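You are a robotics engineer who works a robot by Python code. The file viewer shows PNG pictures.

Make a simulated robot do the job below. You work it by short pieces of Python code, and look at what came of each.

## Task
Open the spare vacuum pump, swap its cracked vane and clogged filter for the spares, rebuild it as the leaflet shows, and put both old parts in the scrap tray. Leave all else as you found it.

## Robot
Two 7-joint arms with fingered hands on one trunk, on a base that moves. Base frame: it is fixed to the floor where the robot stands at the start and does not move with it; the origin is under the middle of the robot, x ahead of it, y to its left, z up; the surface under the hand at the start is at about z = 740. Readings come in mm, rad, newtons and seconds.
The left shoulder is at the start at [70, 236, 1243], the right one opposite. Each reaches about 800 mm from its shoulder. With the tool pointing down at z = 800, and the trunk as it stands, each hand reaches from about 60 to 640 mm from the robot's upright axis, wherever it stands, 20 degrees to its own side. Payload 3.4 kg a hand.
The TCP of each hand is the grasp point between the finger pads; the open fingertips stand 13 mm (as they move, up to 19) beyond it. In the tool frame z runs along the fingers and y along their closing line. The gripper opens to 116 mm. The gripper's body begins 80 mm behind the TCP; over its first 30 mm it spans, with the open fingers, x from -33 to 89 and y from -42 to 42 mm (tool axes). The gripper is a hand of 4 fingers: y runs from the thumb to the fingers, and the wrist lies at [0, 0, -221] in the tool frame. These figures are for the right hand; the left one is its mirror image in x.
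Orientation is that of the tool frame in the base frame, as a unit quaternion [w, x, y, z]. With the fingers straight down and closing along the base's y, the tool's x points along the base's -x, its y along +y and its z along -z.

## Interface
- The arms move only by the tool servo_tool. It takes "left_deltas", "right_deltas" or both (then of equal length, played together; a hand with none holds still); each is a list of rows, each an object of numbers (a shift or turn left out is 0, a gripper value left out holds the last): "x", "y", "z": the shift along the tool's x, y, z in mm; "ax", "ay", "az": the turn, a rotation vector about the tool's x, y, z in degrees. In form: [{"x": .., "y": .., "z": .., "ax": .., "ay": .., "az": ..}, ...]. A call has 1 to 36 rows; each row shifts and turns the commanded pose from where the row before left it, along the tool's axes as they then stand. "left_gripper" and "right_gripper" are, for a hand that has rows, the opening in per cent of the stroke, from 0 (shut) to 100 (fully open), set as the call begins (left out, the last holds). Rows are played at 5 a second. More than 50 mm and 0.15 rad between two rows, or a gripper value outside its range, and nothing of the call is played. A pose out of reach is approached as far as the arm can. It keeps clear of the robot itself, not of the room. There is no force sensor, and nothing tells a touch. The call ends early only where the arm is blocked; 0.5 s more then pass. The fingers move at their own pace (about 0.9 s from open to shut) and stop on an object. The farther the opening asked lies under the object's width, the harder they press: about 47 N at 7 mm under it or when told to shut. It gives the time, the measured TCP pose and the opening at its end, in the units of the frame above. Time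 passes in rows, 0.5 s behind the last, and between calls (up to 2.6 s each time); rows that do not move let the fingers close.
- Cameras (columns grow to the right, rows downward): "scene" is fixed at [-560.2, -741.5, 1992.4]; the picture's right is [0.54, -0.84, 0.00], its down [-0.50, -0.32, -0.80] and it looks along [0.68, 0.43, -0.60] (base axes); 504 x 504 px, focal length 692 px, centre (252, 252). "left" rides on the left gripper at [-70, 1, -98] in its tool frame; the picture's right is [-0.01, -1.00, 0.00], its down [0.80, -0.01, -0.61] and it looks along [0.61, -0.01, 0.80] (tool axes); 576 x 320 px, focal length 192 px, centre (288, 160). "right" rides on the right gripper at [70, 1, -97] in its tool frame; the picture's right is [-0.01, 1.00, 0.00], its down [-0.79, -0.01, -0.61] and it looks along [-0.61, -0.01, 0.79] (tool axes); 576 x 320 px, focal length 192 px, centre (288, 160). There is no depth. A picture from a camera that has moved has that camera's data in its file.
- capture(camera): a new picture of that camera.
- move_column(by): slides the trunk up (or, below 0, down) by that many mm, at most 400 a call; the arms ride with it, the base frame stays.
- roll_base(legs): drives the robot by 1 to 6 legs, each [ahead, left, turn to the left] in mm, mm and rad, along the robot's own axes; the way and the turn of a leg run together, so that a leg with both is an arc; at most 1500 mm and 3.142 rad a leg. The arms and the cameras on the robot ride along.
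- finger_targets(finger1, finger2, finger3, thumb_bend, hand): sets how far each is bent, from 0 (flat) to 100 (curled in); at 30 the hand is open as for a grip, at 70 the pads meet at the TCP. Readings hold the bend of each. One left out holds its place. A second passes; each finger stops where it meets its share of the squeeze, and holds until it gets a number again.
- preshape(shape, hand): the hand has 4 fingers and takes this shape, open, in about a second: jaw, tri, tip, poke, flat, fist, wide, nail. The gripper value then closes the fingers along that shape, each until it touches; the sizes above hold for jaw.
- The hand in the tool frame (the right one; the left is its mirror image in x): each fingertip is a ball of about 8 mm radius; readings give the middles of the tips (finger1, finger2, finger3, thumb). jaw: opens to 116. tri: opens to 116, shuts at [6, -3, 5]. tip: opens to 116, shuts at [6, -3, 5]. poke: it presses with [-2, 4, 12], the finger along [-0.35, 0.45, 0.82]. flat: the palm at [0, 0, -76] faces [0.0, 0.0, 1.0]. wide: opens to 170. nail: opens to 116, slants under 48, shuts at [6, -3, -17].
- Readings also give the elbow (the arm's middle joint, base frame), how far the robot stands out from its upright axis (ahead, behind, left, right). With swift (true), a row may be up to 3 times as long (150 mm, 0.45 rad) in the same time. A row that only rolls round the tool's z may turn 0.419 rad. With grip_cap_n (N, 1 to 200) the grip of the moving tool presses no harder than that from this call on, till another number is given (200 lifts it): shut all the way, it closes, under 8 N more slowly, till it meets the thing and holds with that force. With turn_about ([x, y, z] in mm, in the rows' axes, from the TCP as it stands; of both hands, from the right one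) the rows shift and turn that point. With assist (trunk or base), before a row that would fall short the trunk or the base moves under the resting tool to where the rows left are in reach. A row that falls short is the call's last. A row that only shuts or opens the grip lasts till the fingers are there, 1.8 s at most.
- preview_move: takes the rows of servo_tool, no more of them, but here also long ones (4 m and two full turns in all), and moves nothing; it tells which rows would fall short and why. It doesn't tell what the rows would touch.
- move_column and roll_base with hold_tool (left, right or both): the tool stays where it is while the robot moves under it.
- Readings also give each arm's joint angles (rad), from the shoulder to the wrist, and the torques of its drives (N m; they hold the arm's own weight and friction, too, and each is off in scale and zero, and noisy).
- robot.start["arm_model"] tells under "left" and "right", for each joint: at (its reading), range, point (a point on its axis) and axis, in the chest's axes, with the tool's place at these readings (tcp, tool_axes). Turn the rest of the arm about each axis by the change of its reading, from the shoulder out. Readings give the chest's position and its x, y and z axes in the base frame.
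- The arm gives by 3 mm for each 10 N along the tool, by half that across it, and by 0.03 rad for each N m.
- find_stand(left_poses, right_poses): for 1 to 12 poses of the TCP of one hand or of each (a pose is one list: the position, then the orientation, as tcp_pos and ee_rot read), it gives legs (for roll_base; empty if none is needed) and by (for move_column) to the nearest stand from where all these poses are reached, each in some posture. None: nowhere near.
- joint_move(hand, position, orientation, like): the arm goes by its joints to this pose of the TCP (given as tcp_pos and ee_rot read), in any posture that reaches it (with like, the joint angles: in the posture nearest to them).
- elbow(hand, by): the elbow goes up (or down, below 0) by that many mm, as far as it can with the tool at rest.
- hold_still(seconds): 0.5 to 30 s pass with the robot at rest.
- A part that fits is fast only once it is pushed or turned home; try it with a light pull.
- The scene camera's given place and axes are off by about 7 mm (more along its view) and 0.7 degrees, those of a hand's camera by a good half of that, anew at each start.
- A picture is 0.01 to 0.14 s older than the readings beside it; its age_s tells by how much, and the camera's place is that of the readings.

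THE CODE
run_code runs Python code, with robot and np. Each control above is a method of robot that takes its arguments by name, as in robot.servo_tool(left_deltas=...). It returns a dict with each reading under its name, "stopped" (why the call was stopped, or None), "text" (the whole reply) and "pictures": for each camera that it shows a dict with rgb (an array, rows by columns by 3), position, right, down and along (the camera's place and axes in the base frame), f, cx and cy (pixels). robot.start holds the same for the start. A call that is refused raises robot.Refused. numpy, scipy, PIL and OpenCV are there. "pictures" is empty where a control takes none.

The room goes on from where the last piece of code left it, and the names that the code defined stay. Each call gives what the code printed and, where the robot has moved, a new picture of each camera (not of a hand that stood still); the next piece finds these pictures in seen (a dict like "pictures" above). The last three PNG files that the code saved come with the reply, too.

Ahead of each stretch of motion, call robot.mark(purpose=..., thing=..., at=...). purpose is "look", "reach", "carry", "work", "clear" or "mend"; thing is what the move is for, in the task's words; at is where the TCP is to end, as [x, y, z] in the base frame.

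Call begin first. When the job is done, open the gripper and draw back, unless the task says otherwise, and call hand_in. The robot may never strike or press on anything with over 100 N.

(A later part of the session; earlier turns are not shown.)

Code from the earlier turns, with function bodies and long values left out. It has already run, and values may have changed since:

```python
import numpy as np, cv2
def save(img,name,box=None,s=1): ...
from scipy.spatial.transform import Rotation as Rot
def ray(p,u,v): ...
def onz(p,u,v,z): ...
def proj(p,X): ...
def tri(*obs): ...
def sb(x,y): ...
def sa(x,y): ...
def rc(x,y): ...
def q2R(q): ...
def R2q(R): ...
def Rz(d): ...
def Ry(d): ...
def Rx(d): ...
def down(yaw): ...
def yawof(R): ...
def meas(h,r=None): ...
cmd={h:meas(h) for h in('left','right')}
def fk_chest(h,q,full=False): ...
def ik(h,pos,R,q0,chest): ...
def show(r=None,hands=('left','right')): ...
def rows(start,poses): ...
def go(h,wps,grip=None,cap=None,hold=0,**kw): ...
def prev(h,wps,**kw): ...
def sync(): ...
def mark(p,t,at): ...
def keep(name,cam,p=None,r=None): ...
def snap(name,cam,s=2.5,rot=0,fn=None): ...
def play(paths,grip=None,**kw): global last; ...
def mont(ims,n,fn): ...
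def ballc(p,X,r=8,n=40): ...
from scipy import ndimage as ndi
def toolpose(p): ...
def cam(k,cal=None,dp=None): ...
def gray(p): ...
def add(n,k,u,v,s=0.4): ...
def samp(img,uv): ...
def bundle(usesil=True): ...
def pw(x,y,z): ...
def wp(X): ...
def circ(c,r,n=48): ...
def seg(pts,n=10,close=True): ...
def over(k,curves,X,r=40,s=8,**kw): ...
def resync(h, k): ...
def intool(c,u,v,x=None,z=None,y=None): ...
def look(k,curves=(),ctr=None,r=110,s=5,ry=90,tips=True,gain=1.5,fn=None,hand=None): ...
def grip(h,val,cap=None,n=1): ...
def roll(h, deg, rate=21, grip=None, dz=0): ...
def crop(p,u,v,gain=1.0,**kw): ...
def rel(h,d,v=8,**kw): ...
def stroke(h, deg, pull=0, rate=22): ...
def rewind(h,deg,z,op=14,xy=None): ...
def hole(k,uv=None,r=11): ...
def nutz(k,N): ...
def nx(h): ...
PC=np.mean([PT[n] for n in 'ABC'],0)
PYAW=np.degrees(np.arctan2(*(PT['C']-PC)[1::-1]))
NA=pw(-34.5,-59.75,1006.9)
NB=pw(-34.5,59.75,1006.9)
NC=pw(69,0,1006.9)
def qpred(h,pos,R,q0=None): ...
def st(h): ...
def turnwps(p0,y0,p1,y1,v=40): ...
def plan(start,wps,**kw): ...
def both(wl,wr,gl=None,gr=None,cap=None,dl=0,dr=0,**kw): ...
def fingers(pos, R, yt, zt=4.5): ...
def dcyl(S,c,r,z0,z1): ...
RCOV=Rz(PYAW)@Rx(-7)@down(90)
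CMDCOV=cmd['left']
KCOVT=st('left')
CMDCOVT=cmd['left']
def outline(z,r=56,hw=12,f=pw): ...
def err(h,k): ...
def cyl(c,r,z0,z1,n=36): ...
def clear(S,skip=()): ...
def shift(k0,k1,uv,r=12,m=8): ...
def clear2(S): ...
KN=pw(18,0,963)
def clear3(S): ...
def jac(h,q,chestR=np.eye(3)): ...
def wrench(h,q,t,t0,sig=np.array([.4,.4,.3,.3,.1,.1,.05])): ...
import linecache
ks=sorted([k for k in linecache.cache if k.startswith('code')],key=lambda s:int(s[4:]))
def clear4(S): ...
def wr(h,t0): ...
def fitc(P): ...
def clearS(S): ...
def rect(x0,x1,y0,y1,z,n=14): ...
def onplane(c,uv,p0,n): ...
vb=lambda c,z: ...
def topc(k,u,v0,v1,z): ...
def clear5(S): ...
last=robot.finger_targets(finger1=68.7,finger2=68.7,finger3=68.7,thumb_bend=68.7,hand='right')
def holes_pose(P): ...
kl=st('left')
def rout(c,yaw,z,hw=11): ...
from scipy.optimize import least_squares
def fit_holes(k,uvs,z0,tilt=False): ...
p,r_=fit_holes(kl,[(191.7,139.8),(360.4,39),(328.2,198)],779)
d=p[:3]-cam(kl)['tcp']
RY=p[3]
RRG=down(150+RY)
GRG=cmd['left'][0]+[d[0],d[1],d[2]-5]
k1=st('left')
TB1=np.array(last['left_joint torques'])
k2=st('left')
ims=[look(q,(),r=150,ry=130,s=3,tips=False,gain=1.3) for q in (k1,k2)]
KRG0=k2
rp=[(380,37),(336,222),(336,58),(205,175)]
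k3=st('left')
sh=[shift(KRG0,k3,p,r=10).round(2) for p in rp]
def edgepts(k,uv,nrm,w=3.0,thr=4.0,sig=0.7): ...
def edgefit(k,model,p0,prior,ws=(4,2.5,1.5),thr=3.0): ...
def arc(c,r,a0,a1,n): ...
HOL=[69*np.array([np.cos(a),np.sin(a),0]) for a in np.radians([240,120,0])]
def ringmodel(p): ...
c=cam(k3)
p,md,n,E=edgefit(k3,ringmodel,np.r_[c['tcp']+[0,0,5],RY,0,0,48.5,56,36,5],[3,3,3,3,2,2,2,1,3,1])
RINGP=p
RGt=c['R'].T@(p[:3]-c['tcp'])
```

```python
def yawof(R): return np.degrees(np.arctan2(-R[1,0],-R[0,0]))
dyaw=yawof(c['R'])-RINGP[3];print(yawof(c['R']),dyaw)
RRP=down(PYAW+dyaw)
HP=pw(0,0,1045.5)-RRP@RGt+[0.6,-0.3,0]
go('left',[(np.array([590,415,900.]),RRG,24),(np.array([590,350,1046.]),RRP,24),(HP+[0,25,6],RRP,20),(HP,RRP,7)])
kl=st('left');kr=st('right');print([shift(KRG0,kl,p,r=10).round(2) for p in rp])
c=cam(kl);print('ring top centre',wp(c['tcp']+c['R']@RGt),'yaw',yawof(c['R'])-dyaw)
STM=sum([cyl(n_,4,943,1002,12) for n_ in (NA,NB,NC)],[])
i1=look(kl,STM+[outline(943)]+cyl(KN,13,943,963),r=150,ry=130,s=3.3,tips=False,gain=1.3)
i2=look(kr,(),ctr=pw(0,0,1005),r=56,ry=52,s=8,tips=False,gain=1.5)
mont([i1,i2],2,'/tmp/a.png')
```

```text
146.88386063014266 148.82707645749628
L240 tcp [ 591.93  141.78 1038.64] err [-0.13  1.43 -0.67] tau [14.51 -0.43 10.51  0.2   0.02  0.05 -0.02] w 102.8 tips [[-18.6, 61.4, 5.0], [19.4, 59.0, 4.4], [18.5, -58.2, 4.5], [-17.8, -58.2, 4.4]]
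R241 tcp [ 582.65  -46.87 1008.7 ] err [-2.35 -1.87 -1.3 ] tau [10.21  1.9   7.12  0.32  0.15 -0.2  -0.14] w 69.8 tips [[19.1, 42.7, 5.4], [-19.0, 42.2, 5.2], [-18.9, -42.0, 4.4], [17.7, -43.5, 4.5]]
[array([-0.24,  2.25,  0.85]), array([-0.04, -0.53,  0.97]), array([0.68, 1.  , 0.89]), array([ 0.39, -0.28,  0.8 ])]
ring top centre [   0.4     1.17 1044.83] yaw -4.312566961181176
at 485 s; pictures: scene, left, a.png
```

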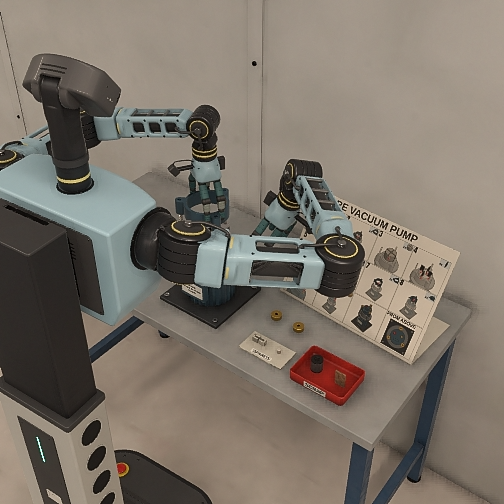

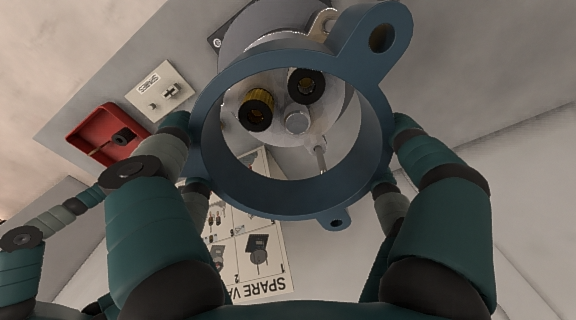

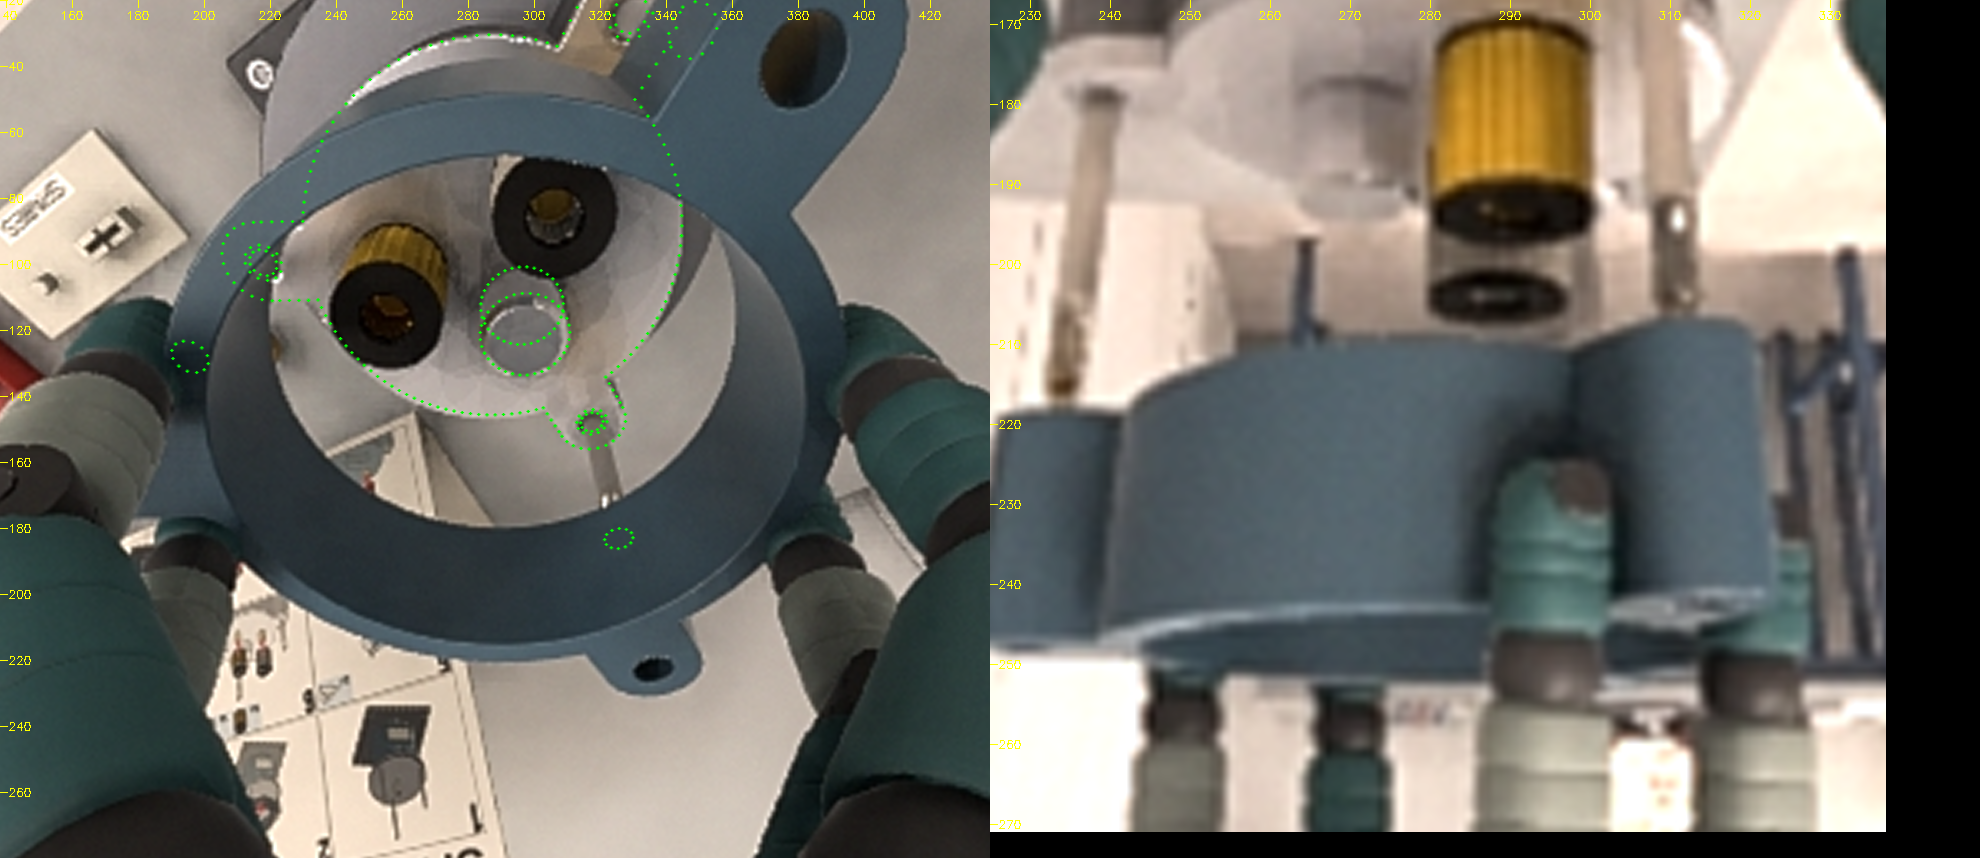

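```python
def sil(c,ctr,r,z0,z1,n=14):
    d=np.array(ctr[:2])-c['position'][:2];L=np.linalg.norm(d);d/=L;nn=np.array([-d[1],d[0]]);s=r/L
    return [np.array([np.r_[np.array(ctr[:2])+r*(sg*nn*np.sqrt(1-s*s)-d*s),z] for z in np.linspace(z0,z1,n)]) for sg in (1,-1)]
def PW(p,q): # pump-frame points with small offset p=(dx,dy,dz,dyaw)
    return np.r_[PC[:2],0]+p[:3]+np.asarray(q)@Rz(PYAW+p[3]).T
c=cam(kl)
p0=np.r_[c['tcp']+c['R']@RGt,PYAW,0,0,RINGP[6:]]
pr,md,n,E=edgefit(kl,ringmodel,p0,[3,3,3,3,2,2,.01,.01,.01,.01],ws=(3,2,1.5));print('ring',wp(pr[:3]),pr[3:6].round(2),md,n)
def platemodel(p):
    return [PW(p,q) for q in (arc([0,0,943],56,140,185,14),arc([0,0,943],56,-100,-15,20),arc([0,0,943],56,15,70,14),arc([69,0,943],11,-80,80,10),arc([18,0,963],11.2,0,360,20))]
pp,md,n,E=edgefit(kl,platemodel,[0,0,0,0],[3,3,.3,1],ws=(3,2,1.5));print('plate',pp.round(2),md,n)
def studL(p): return sil(c,PW(p,HOL[2]),4,948,983)+sil(c,PW(p,HOL[1]),4,945,952,5)
ps,md,n,E=edgefit(kl,studL,pp,[1,1,.1,.2],ws=(2,1.5));print('studs',ps.round(2),md,n)
cr=cam(kr)
def studR(p): return sil(cr,PW(p,HOL[0]),4,950,997)+sil(cr,PW(p,HOL[2]),4,950,997)
psr,md,n,E=edgefit(kr,studR,[0,0,0,0],[3,3,.1,.3],ws=(2.5,1.5));print('studs R',psr.round(2),md,n)
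def ringR(p):
    R=Rz(p[3]);return sil(cr,p[:3]+R@HOL[2],11,p[2]-34,p[2]-3)+sil(cr,p[:3]+R@HOL[0],11,p[2]-34,p[2]-20,6)+[p[:3]+arc([0,0,-37],56.5,-100,-30,20)@R.T]
prr,md,n,E=edgefit(kr,ringR,pr[:4],[3,1,3,.3],ws=(2.5,1.5));print('ring R',wp(prr[:3]),prr[3],md,n)
i1=look(kl,ringmodel(pr)+platemodel(pp)+studL(ps),r=150,ry=130,s=3.3,tips=False,gain=1.3)
i2=look(kr,studR(psr)+ringR(prr),ctr=pw(0,0,1000),r=60,ry=52,s=8,tips=False,gain=1.5)
mont([i1,i2],2,'/tmp/a.png')
```

```text
ring [   0.81    1.24 1044.67] [-4.35  0.6   0.14] 0.1766062783456167 237
plate [-0.05 -0.27  1.76 -0.51] 0.2097794602218701 74
studs [ 1.36  0.65  1.76 -0.47] 0.20920903696814835 33
studs R [-0.23  0.71  0.    0.01] 0.2120372386719377 55
ring R [  -0.25    1.12 1043.06] -4.342048995166055 0.16874543540547837 49
at 485 s; pictures: a.png
```

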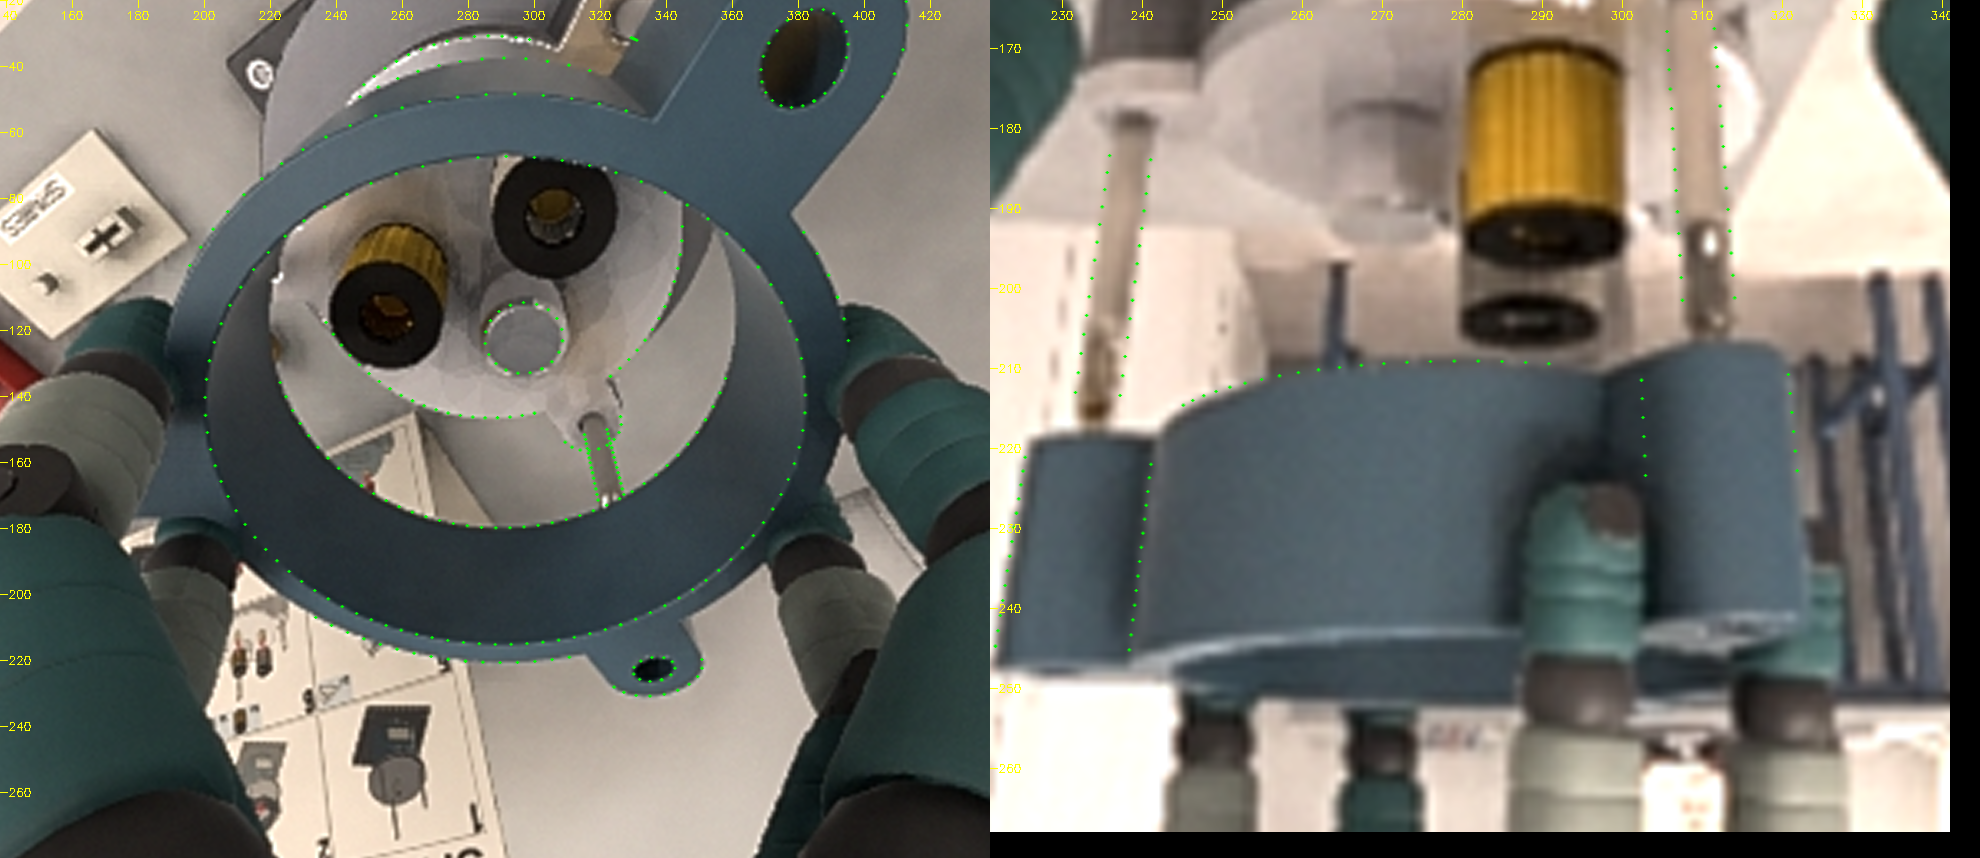

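```python
TB1=np.array(last['left_joint torques']);KRG1=kl
HP=HP+[0,-1.1,0]
try: go('left',[(HP+[0,0,-2],RRP,2),(HP+[0,0,-14],RRP,3)],vend=2.5)
except RuntimeError as ex: print(ex)
kl=st('left');kr=st('right');print(wr('left',TB1));print([shift(KRG1,kl,p,r=10).round(2) for p in rp])
i1=look(kl,(),r=150,ry=130,s=3.3,tips=False,gain=1.3)
i2=look(kr,(),ctr=pw(0,0,1000),r=60,ry=52,s=8,tips=False,gain=1.5)
mont([i1,i2],2,'/tmp/a.png')
```

```text
L242 tcp [ 590.45  139.63 1026.66] err [-1.61  0.38  1.35] tau [14.21 -0.6  10.46  0.64  0.26 -0.09 -0.04] w 102.7 tips [[-18.6, 61.4, 5.0], [19.4, 59.0, 4.4], [18.5, -58.2, 4.5], [-17.8, -58.2, 4.4]]
R243 tcp [ 582.69  -46.83 1008.65] err [-2.31 -1.83 -1.35] tau [10.07  2.19  7.07  0.57  0.15 -0.2  -0.17] w 69.8 tips [[19.1, 42.7, 5.4], [-19.0, 42.2, 5.2], [-18.9, -42.0, 4.4], [17.7, -43.5, 4.5]]
[0.83 0.61 0.37 0.05 0.   0.02]
[array([-0.04, -0.58,  0.95]), array([-0.01,  0.1 ,  0.99]), array([-0.24, -0.05,  0.97]), array([ 0.08, -0.02,  0.99])]
at 487 s; pictures: scene, left, a.png
```

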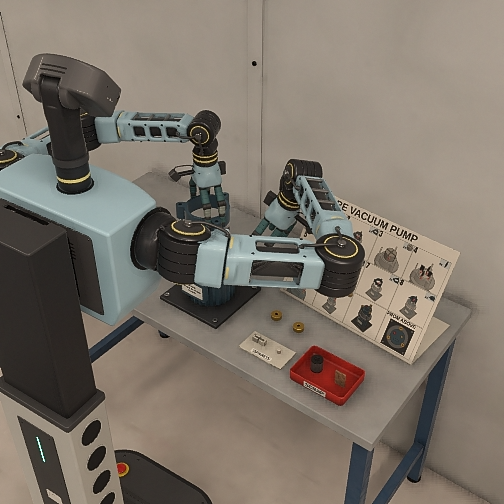

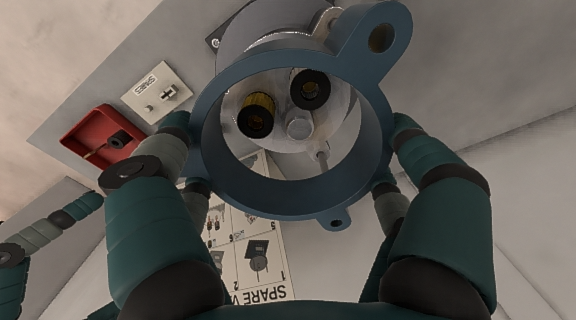

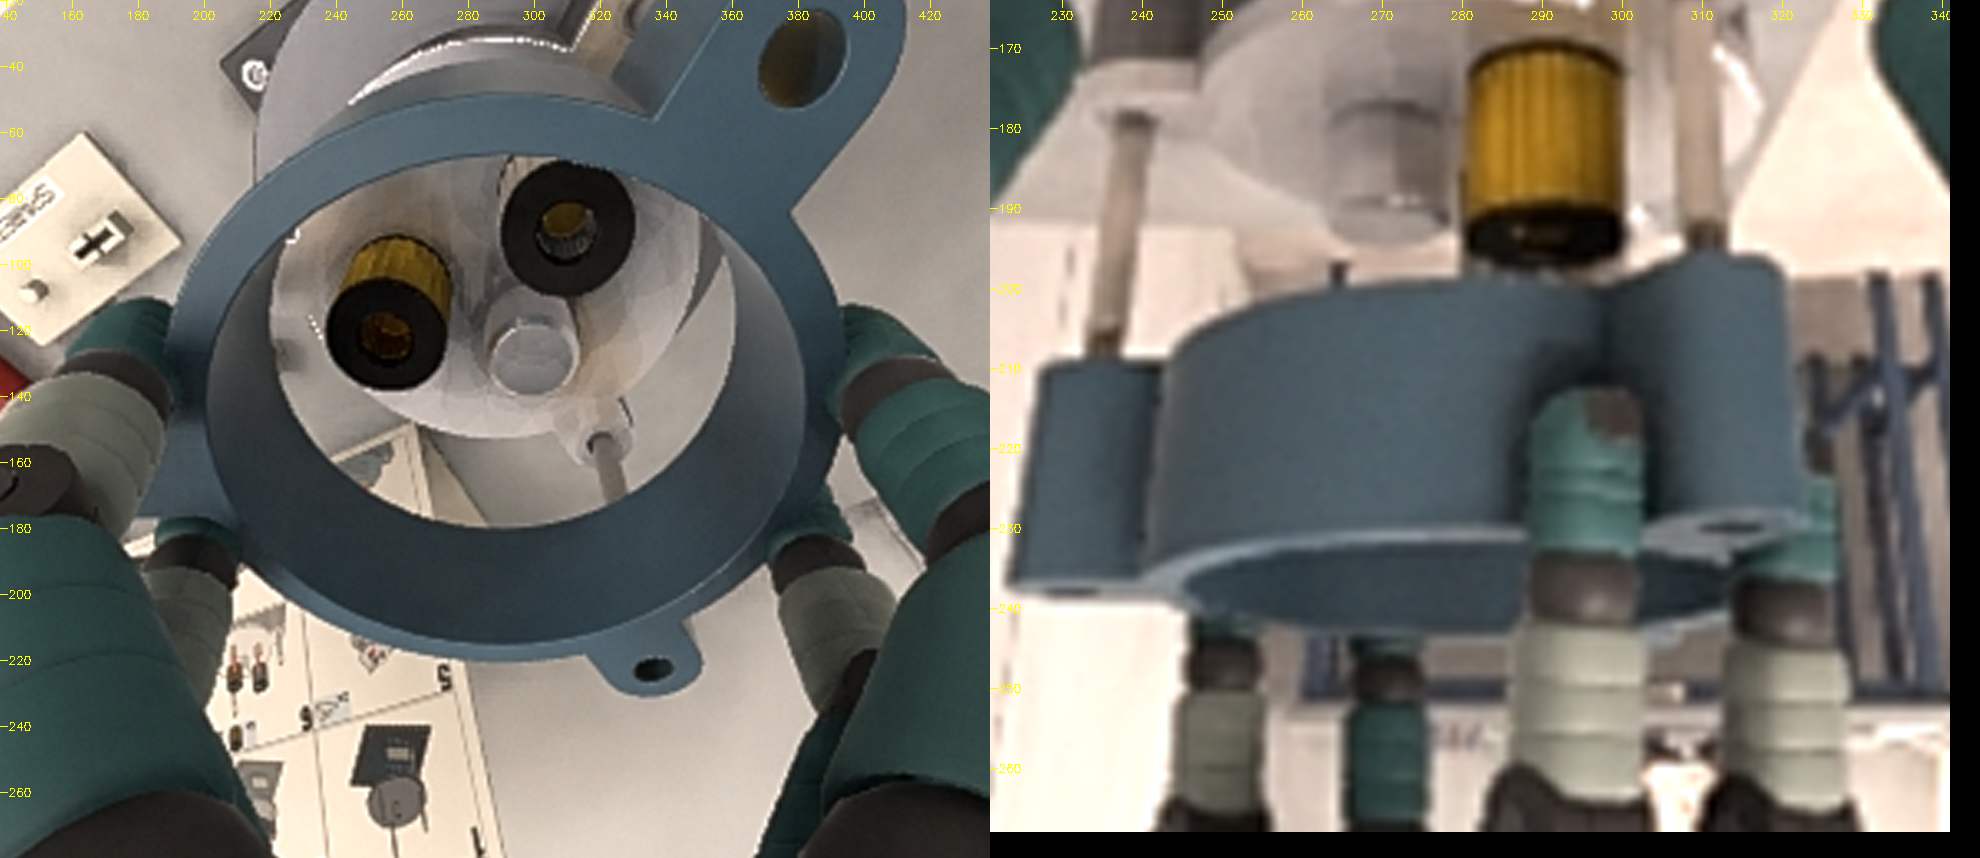

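```python
try: go('left',[(np.r_[HP[:2]+[0.2,0.1],984],RRP,7),(np.r_[HP[:2]+[0.2,0.1],971.8],RRP,3.5)],hold=1)
except RuntimeError as ex: print(ex)
kl=st('left');kr=st('right');print(wr('left',TB1));print([shift(KRG1,kl,p,r=10).round(2) for p in rp])
i1=look(kl,(),r=150,ry=130,s=3.3,tips=False,gain=1.3)
i2=look(kr,[outline(943)],ctr=pw(0,0,960),r=60,ry=52,s=8,tips=False,gain=1.5)
mont([i1,i2],2,'/tmp/a.png')
```

```text
L244 tcp [592.01 140.3  975.13] err [-0.25  0.95  3.33] tau [10.95 -1.56  5.78  0.7   0.42 -0.07  0.12] w 98.5 tips [[-19.0, 56.7, 6.1], [19.2, 55.0, 6.3], [18.4, -55.2, 6.5], [-18.5, -55.3, 5.4]]
R245 tcp [ 582.24  -46.67 1008.7 ] err [-2.76 -1.67 -1.3 ] tau [10.49  2.59  7.56  0.78  0.15 -0.17 -0.14] w 69.8 tips [[19.1, 42.7, 5.4], [-19.0, 42.2, 5.2], [-18.9, -42.0, 4.4], [17.7, -43.5, 4.5]]
[ 2.27  1.78 11.37 -0.17  0.16 -0.11]
[array([5.83, 7.61, 0.44]), array([ 7.06, -3.24,  0.66]), array([-2.34, -3.25,  0.9 ]), array([3.09, 4.16, 0.76])]
at 490 s; pictures: scene, left, a.png
```

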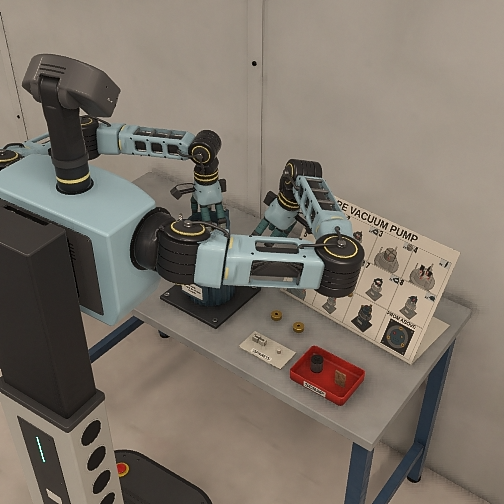

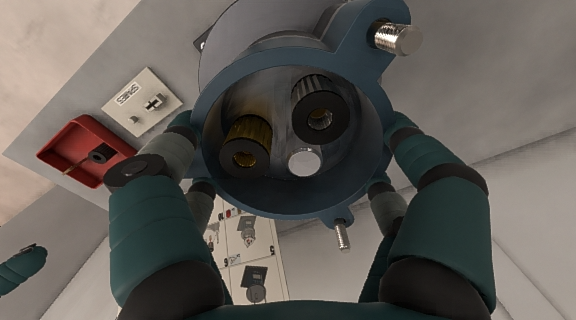

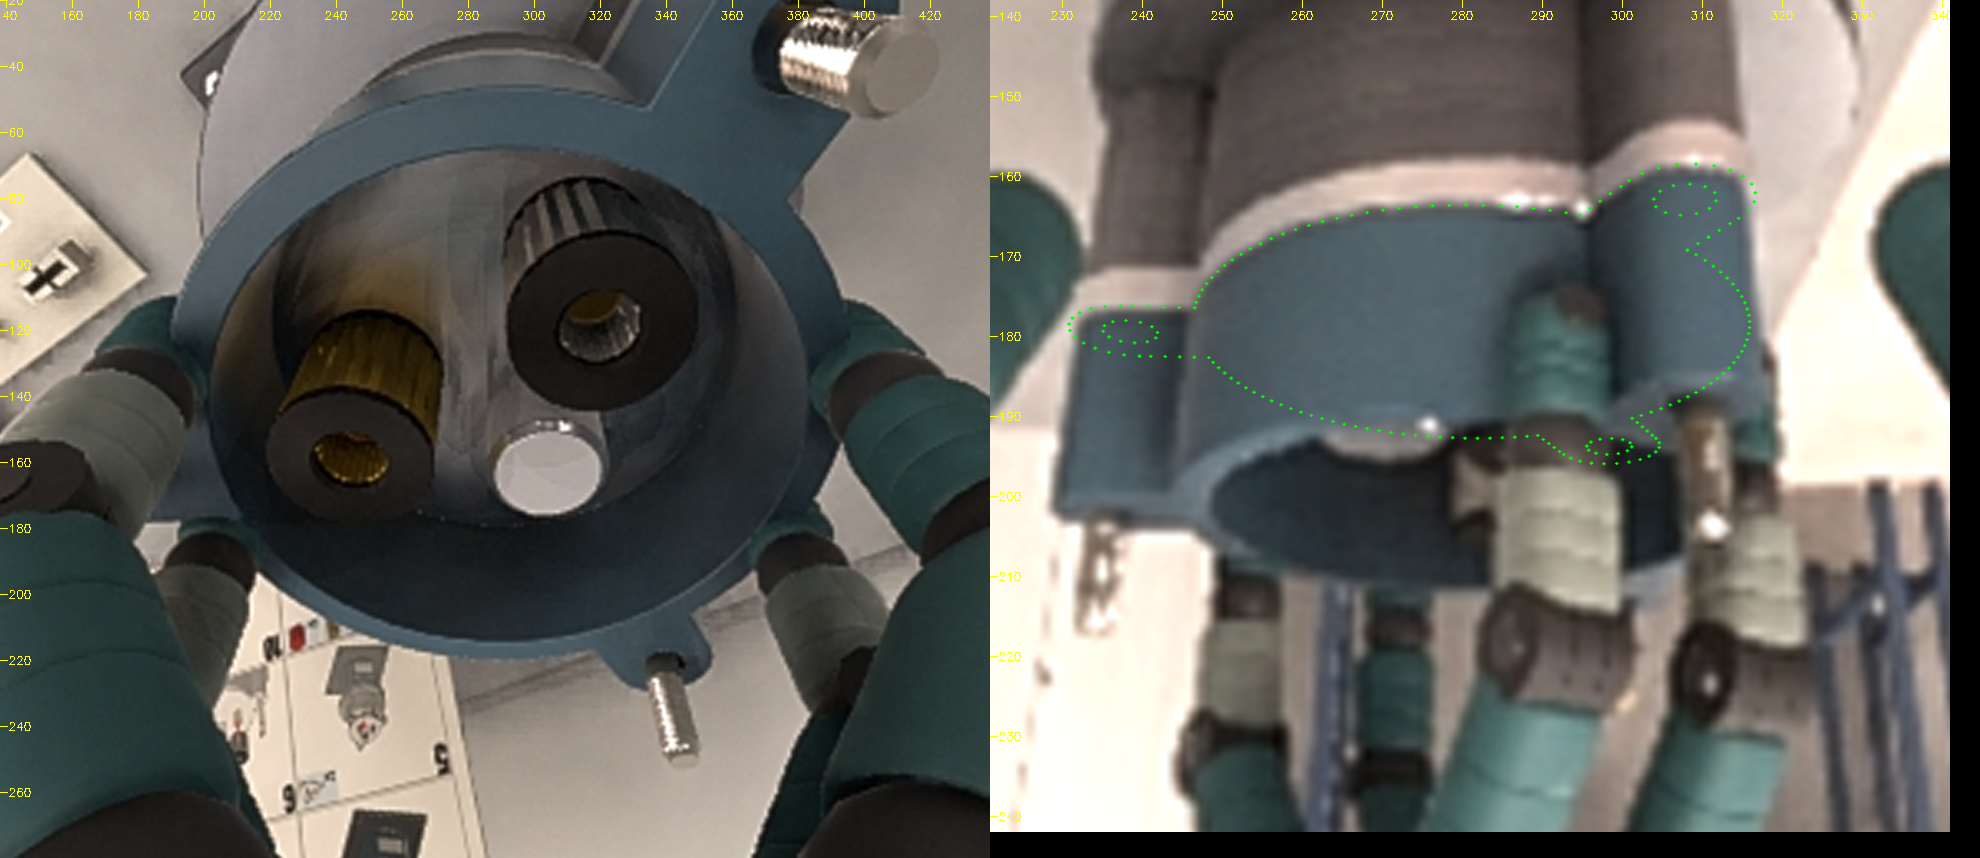

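```python
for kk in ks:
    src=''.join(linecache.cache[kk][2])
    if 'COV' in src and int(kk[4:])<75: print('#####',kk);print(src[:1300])
ims=[look(q,(),r=200,ry=150,s=2.4,tips=False,gain=1.5) for q in ('L60','L64','L69','L70')]
mont(ims,2,'/tmp/a.png')
```

```text
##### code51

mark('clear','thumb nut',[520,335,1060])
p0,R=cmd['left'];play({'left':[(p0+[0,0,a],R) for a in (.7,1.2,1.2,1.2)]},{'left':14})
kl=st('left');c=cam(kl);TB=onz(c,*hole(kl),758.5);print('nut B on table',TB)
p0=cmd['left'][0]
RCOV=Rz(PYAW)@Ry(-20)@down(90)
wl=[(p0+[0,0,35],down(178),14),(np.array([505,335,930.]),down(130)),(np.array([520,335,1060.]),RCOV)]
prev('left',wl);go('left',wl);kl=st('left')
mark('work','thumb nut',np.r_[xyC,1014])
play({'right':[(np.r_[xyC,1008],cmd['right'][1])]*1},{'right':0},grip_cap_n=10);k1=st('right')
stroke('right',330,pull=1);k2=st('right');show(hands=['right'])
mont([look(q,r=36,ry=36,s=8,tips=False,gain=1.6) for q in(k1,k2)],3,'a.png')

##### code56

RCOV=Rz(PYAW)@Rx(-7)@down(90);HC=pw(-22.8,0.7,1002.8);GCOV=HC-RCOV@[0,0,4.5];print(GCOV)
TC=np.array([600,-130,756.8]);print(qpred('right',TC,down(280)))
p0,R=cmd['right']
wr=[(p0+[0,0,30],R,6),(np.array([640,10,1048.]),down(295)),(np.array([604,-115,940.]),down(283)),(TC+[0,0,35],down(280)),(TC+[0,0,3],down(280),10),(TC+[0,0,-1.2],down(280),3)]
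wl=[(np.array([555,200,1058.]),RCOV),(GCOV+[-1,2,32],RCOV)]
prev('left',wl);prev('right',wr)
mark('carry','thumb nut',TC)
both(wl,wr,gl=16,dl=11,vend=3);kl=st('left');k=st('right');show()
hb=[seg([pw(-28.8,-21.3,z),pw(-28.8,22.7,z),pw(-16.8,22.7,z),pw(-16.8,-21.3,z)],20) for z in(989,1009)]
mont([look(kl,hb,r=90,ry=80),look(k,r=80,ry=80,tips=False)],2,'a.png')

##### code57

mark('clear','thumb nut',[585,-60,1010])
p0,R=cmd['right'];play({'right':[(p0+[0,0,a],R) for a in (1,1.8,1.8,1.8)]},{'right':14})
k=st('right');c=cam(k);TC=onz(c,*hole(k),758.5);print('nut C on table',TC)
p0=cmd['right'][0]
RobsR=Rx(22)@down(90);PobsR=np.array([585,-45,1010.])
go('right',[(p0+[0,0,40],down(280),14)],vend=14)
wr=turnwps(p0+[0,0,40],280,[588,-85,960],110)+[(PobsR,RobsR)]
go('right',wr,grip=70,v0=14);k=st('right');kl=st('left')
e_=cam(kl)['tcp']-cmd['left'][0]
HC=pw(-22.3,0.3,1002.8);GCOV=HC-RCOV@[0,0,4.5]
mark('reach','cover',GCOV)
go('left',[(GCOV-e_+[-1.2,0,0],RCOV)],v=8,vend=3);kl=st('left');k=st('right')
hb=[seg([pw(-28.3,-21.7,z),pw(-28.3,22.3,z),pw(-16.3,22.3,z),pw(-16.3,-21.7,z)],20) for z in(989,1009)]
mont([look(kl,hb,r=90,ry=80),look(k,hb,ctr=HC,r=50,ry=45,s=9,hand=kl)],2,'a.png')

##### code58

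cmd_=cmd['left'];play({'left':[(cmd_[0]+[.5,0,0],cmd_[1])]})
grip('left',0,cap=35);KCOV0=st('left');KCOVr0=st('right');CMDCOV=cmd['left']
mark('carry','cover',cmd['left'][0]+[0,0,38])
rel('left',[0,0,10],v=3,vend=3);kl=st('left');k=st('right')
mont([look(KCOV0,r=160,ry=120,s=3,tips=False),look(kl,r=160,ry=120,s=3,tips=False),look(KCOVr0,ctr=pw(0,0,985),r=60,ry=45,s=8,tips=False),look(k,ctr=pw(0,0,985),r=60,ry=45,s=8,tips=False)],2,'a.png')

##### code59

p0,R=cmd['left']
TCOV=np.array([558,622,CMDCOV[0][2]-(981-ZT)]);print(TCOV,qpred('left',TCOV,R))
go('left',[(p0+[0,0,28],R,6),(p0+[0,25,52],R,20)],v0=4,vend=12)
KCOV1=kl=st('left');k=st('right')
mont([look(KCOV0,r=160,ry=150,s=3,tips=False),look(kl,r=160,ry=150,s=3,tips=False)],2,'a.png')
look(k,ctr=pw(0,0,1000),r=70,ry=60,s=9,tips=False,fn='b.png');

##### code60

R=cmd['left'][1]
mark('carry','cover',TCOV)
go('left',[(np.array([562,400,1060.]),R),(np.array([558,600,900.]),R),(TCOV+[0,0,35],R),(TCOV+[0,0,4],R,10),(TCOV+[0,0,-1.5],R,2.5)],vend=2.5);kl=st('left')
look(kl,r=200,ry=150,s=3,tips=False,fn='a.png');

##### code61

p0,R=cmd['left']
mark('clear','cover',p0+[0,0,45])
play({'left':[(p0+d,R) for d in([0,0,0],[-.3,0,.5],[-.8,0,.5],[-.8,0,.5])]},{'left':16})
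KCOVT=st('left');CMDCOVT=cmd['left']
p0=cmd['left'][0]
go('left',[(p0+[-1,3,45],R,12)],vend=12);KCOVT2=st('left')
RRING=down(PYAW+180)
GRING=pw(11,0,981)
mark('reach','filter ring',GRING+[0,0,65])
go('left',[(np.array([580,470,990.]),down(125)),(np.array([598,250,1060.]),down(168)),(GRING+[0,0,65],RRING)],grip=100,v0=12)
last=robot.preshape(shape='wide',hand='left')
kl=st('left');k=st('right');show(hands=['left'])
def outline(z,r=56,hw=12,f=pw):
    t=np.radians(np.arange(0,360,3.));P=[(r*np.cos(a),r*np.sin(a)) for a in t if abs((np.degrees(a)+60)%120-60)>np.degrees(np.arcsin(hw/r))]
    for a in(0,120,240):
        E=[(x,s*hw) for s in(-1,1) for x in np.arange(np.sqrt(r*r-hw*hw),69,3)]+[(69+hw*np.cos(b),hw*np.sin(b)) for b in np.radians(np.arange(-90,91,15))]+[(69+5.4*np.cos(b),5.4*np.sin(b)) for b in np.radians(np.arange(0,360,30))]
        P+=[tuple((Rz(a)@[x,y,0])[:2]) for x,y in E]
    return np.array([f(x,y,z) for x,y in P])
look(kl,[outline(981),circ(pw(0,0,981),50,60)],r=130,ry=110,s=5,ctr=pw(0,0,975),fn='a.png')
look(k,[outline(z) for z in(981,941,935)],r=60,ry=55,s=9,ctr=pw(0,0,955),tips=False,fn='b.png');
at 490 s; pictures: a.png
```

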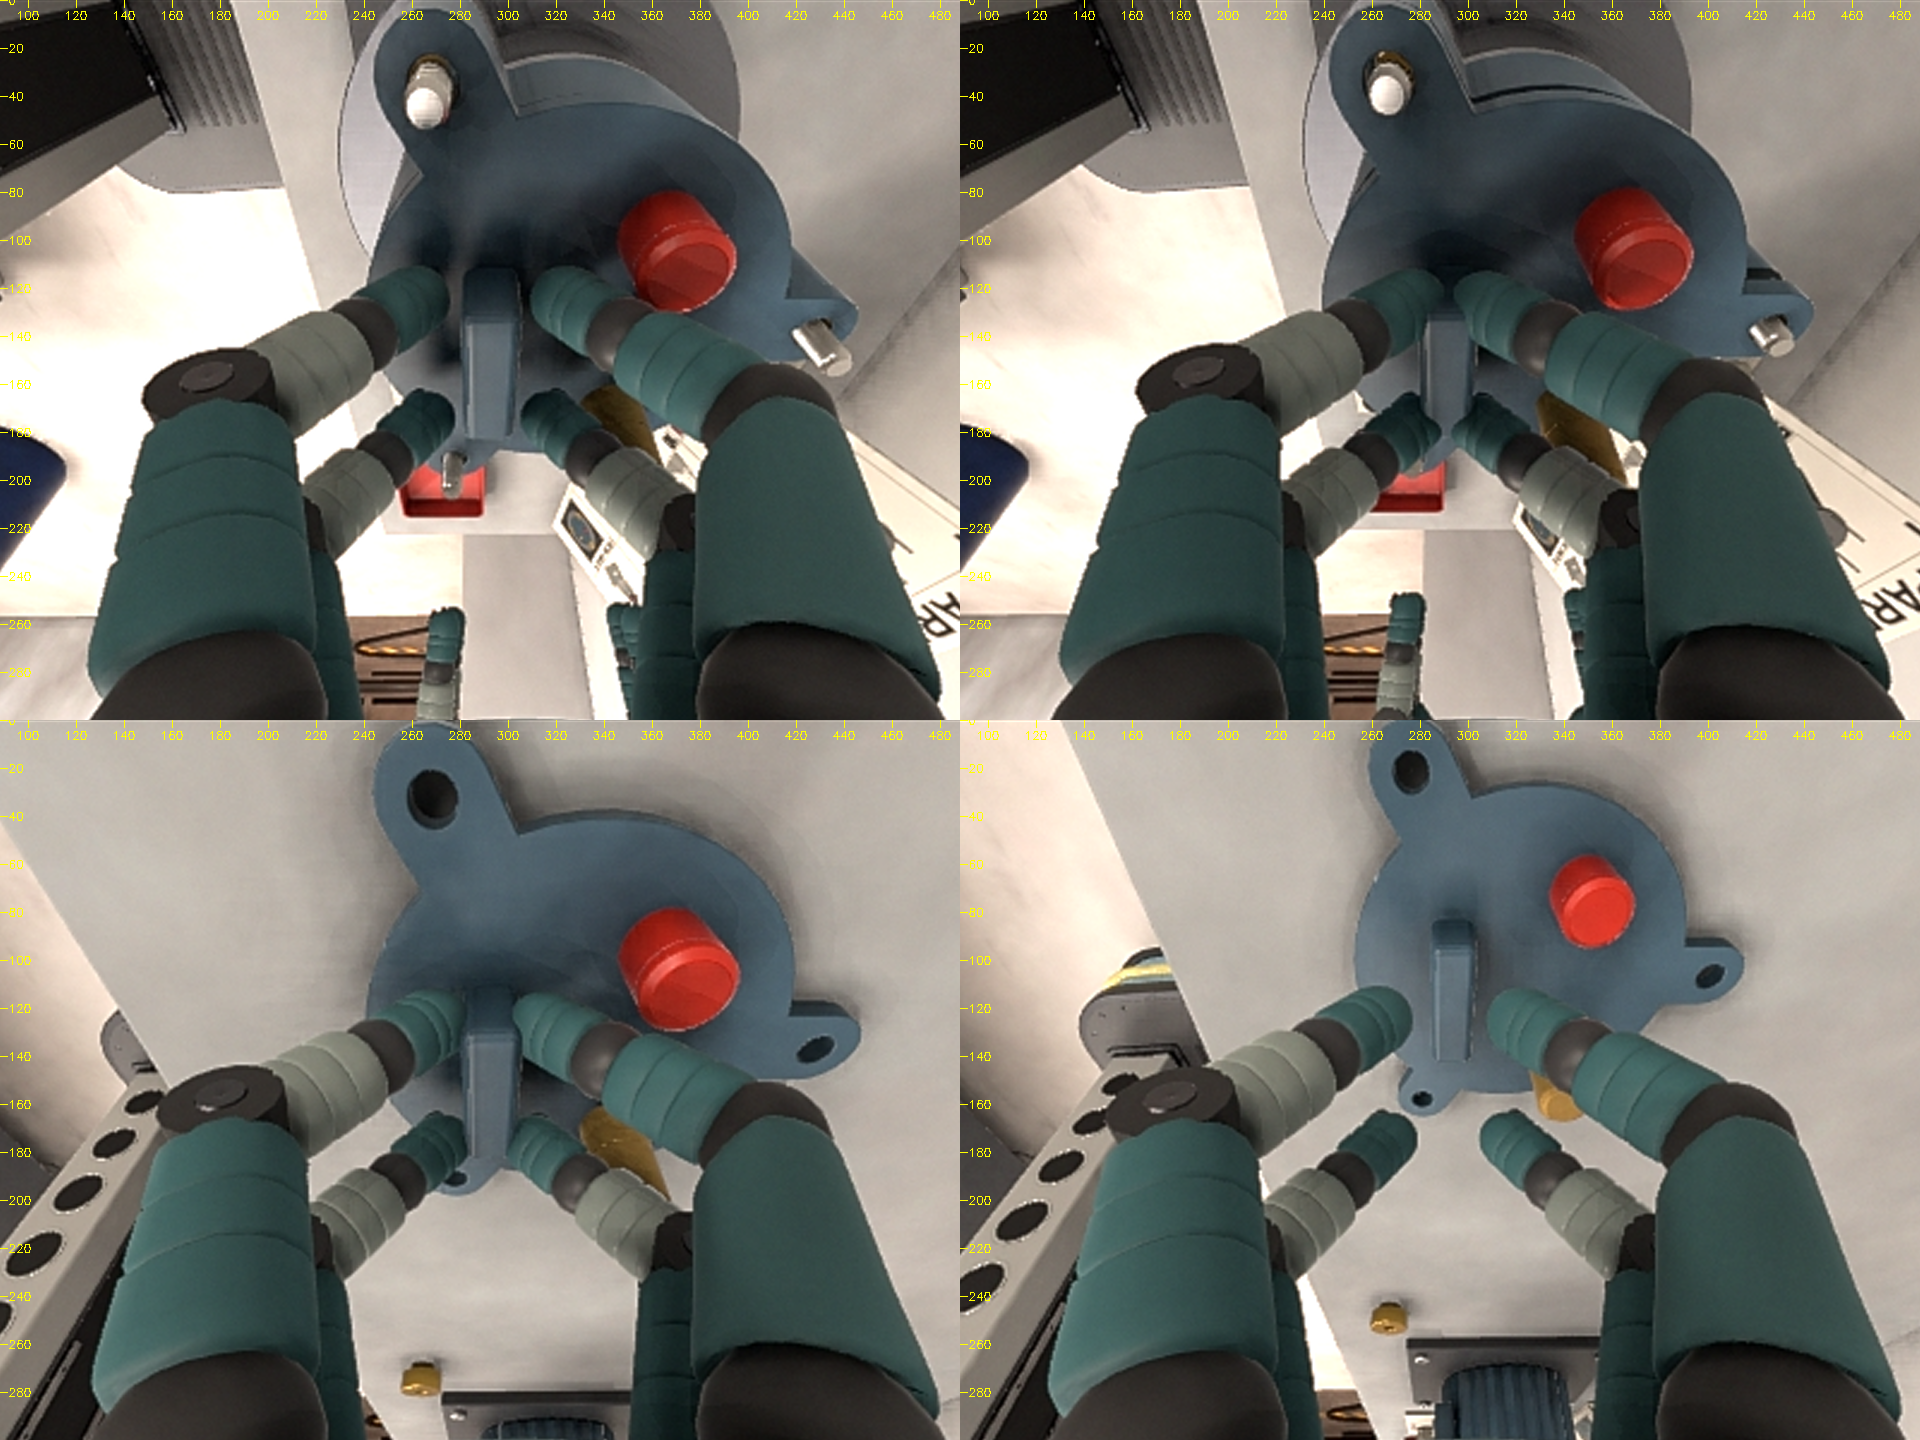

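```python
print(CMDCOVT[0],CMDCOV[0])
mark('clear','filter ring',np.r_[HP[:2],1025])
go('left',[(np.r_[HP[:2],974.5],RRP)],grip=100,hold=3)
k1=st('left')
go('left',[(np.r_[HP[:2],1024],RRP,14)],vend=14)
k2=st('left');kr=st('right')
pc=CMDCOVT[0]
mark('reach','cover',pc)
go('left',[(np.array([590,200,1036.]),down(140),24),(np.array([570,450,1000.]),down(105),30),(pc+[0,-10,120],RCOV,30),(pc+[0,0,50],RCOV,20),(pc+[0,0,28],RCOV,10)],grip=17,cap=35)
kl=st('left')
i1=look(k2,(),r=150,ry=130,s=3,tips=False,gain=1.5);i2=look(kl,(),r=170,ry=150,s=3,tips=False,gain=1.5)
mont([i1,i2],2,'/tmp/a.png')
```

```text
[557.2  622.   766.93] [ 568.35  144.49 1007.93]
L246 tcp [590.46 139.46 974.3 ] err [-1.6   0.21 -0.2 ] tau [12.79 -1.03  8.62  0.45 -0.03 -0.01 -0.06] w 115.9 tips [[-18.5, 64.6, 4.2], [19.1, 66.6, 5.3], [19.8, -65.7, 5.0], [-19.1, -66.1, 5.6]]
L247 tcp [ 590.47  139.27 1023.52] err [-1.59  0.02 -0.48] tau [13.61 -0.72  9.11  0.08  0.14  0.14 -0.05] w 116.0 tips [[-19.0, 67.2, 3.9], [19.1, 66.6, 5.3], [19.8, -65.7, 5.0], [-19.1, -66.1, 5.6]]
R248 tcp [ 582.35  -46.97 1008.8 ] err [-2.65 -1.97 -1.2 ] tau [10.14  1.87  7.22  0.59  0.17 -0.2  -0.14] w 69.8 tips [[19.1, 42.7, 5.4], [-19.0, 42.2, 5.2], [-18.9, -42.0, 4.4], [17.7, -43.5, 4.5]]
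L249 tcp [556.   623.46 793.6 ] err [-1.2   1.46 -1.33] tau [ 9.39  4.39  6.6  -0.36  0.03  0.05  0.02] w 20.4 tips [[-19.1, 17.2, 4.2], [19.1, 17.4, 4.1], [18.9, -17.0, 5.5], [-18.0, -18.5, 3.9]]
at 498 s; pictures: scene, left
```

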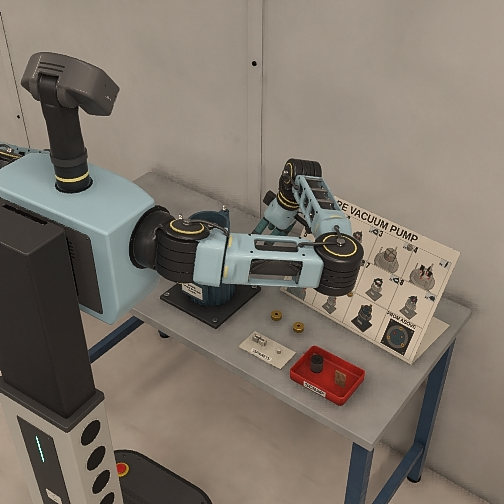

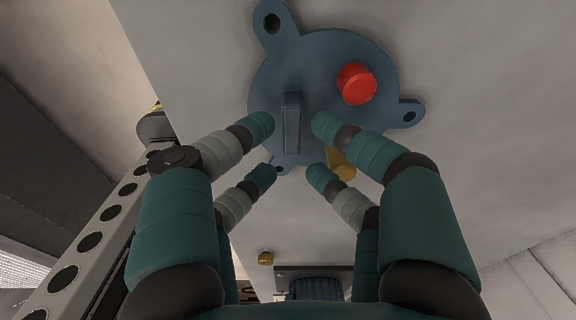

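```python
go('left',[(pc,RCOV,8)])
k1=st('left')
cp=[(268,32),(370,103),(428,137)]
print([shift(KCOVT,k1,p,r=12).round(2) for p in cp])
ims=[look(k2,(),r=150,ry=130,s=3,tips=False,gain=1.5),look(k1,(),ctr=cam(k1)['tcp']+[20,0,0],r=150,ry=130,s=3,tips=False,gain=1.5)]
mont(ims,2,'/tmp/a.png')
```

```text
L250 tcp [556.19 621.67 766.01] err [-1.01 -0.33 -0.91] tau [ 8.3   3.87  6.12 -0.13  0.3  -0.14  0.01] w 20.4 tips [[-19.1, 17.2, 4.2], [19.1, 17.4, 4.1], [18.9, -17.0, 5.5], [-18.0, -18.5, 3.9]]
[array([1.25, 0.49, 0.99]), array([1.27, 0.24, 0.97]), array([1.59, 0.21, 0.99])]
at 499 s; pictures: scene, left, a.png
```

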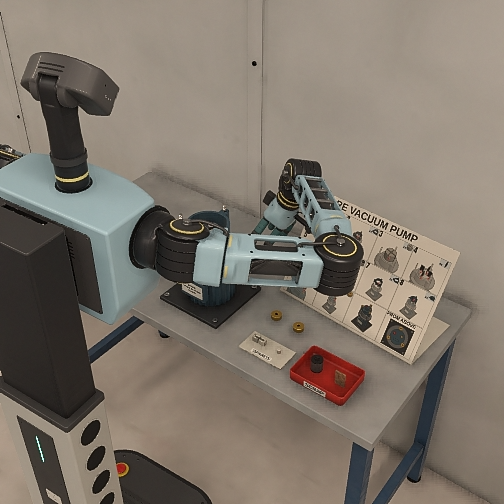

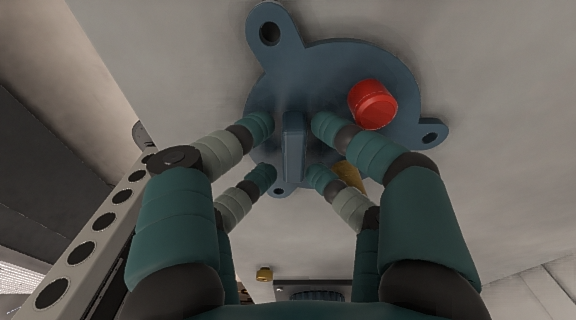

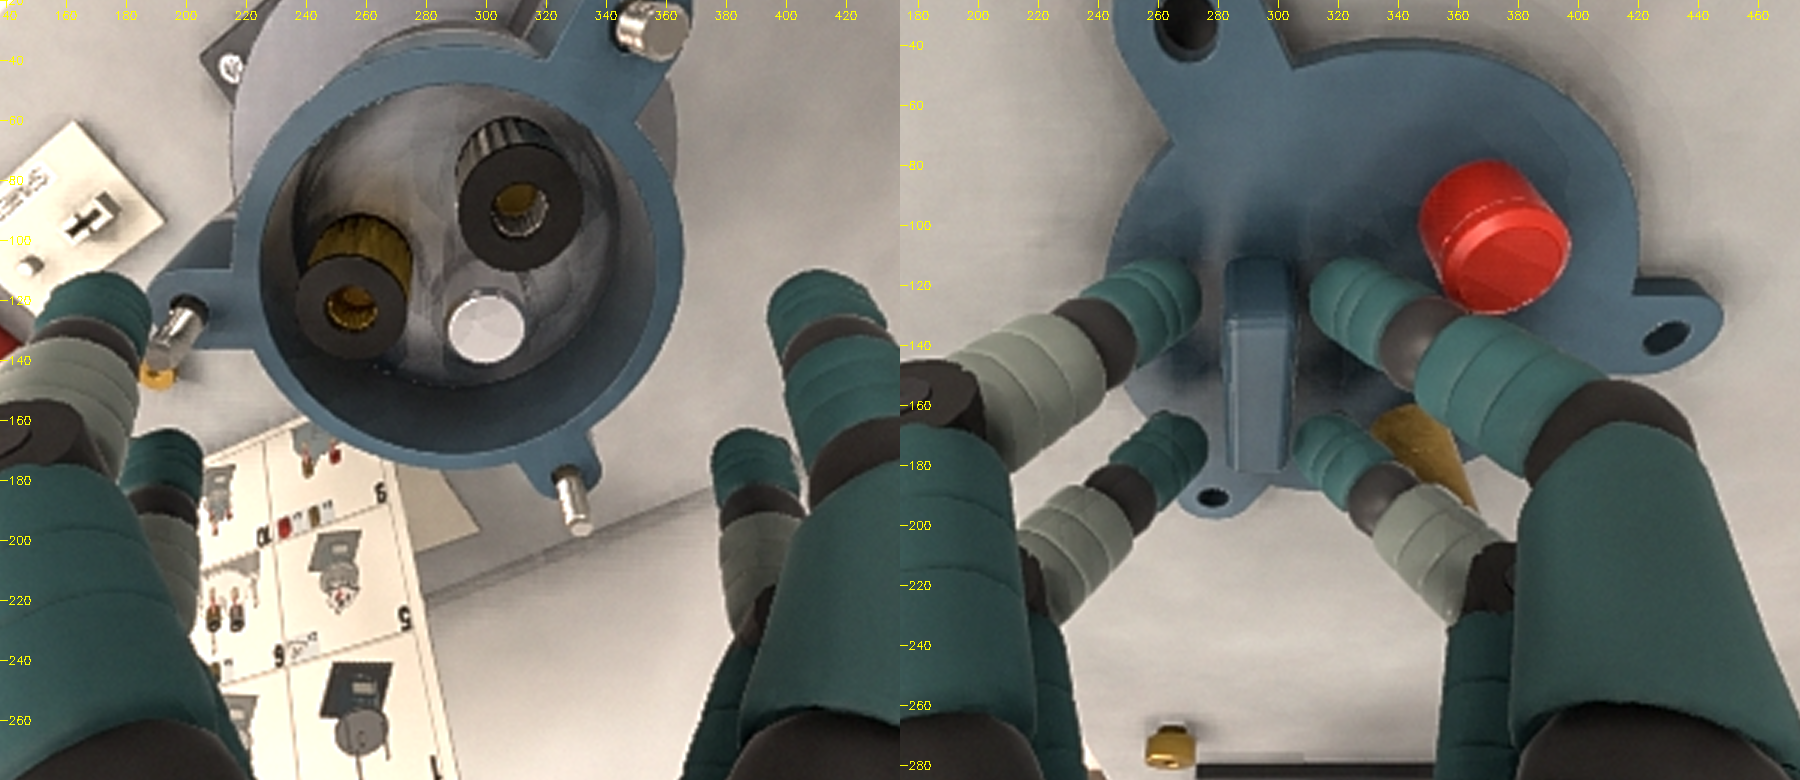

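```python
pc2=pc+[0.7,0,0]
go('left',[(pc2,RCOV)],grip=0,cap=35,hold=5)
k1=st('left');KCV0=k1
mark('carry','cover',CMDCOV[0])
go('left',[(pc2+[0,0,20],RCOV,5)],vend=5)
k2=st('left')
print([shift(k1,k2,p,r=12).round(2) for p in cp],[shift('L66',k2,p,r=12).round(2) for p in cp])
ims=[look(q,(),ctr=cam(q)['tcp']+[20,0,0],r=150,ry=130,s=3,tips=False,gain=1.5) for q in (k1,k2)]
mont(ims,2,'/tmp/a.png')
```

```text
L251 tcp [557.14 622.11 765.74] err [-0.76  0.11 -1.19] tau [10.36  5.42  7.51 -0.54  0.19 -0.07  0.  ] w 11.7 tips [[-18.9, 11.7, 3.8], [19.2, 11.7, 3.8], [19.6, -11.6, 4.0], [-19.1, -10.9, 2.9]]
L252 tcp [557.95 623.34 785.66] err [ 0.05  1.34 -1.27] tau [10.76  5.41  8.15 -0.89  0.32  0.07 -0.06] w 11.9 tips [[-18.9, 11.7, 3.8], [19.2, 11.7, 3.8], [19.6, -11.6, 4.0], [-19.1, -10.9, 2.9]]
[array([-8.  ,  8.  ,  0.26]), array([0.04, 0.  , 0.99]), array([-0.19, -0.2 ,  0.97])] [array([-0.4 ,  0.2 ,  0.79]), array([1.24, 1.75, 0.84]), array([3.73, 1.24, 0.86])]
at 502 s; pictures: scene, left, a.png
```

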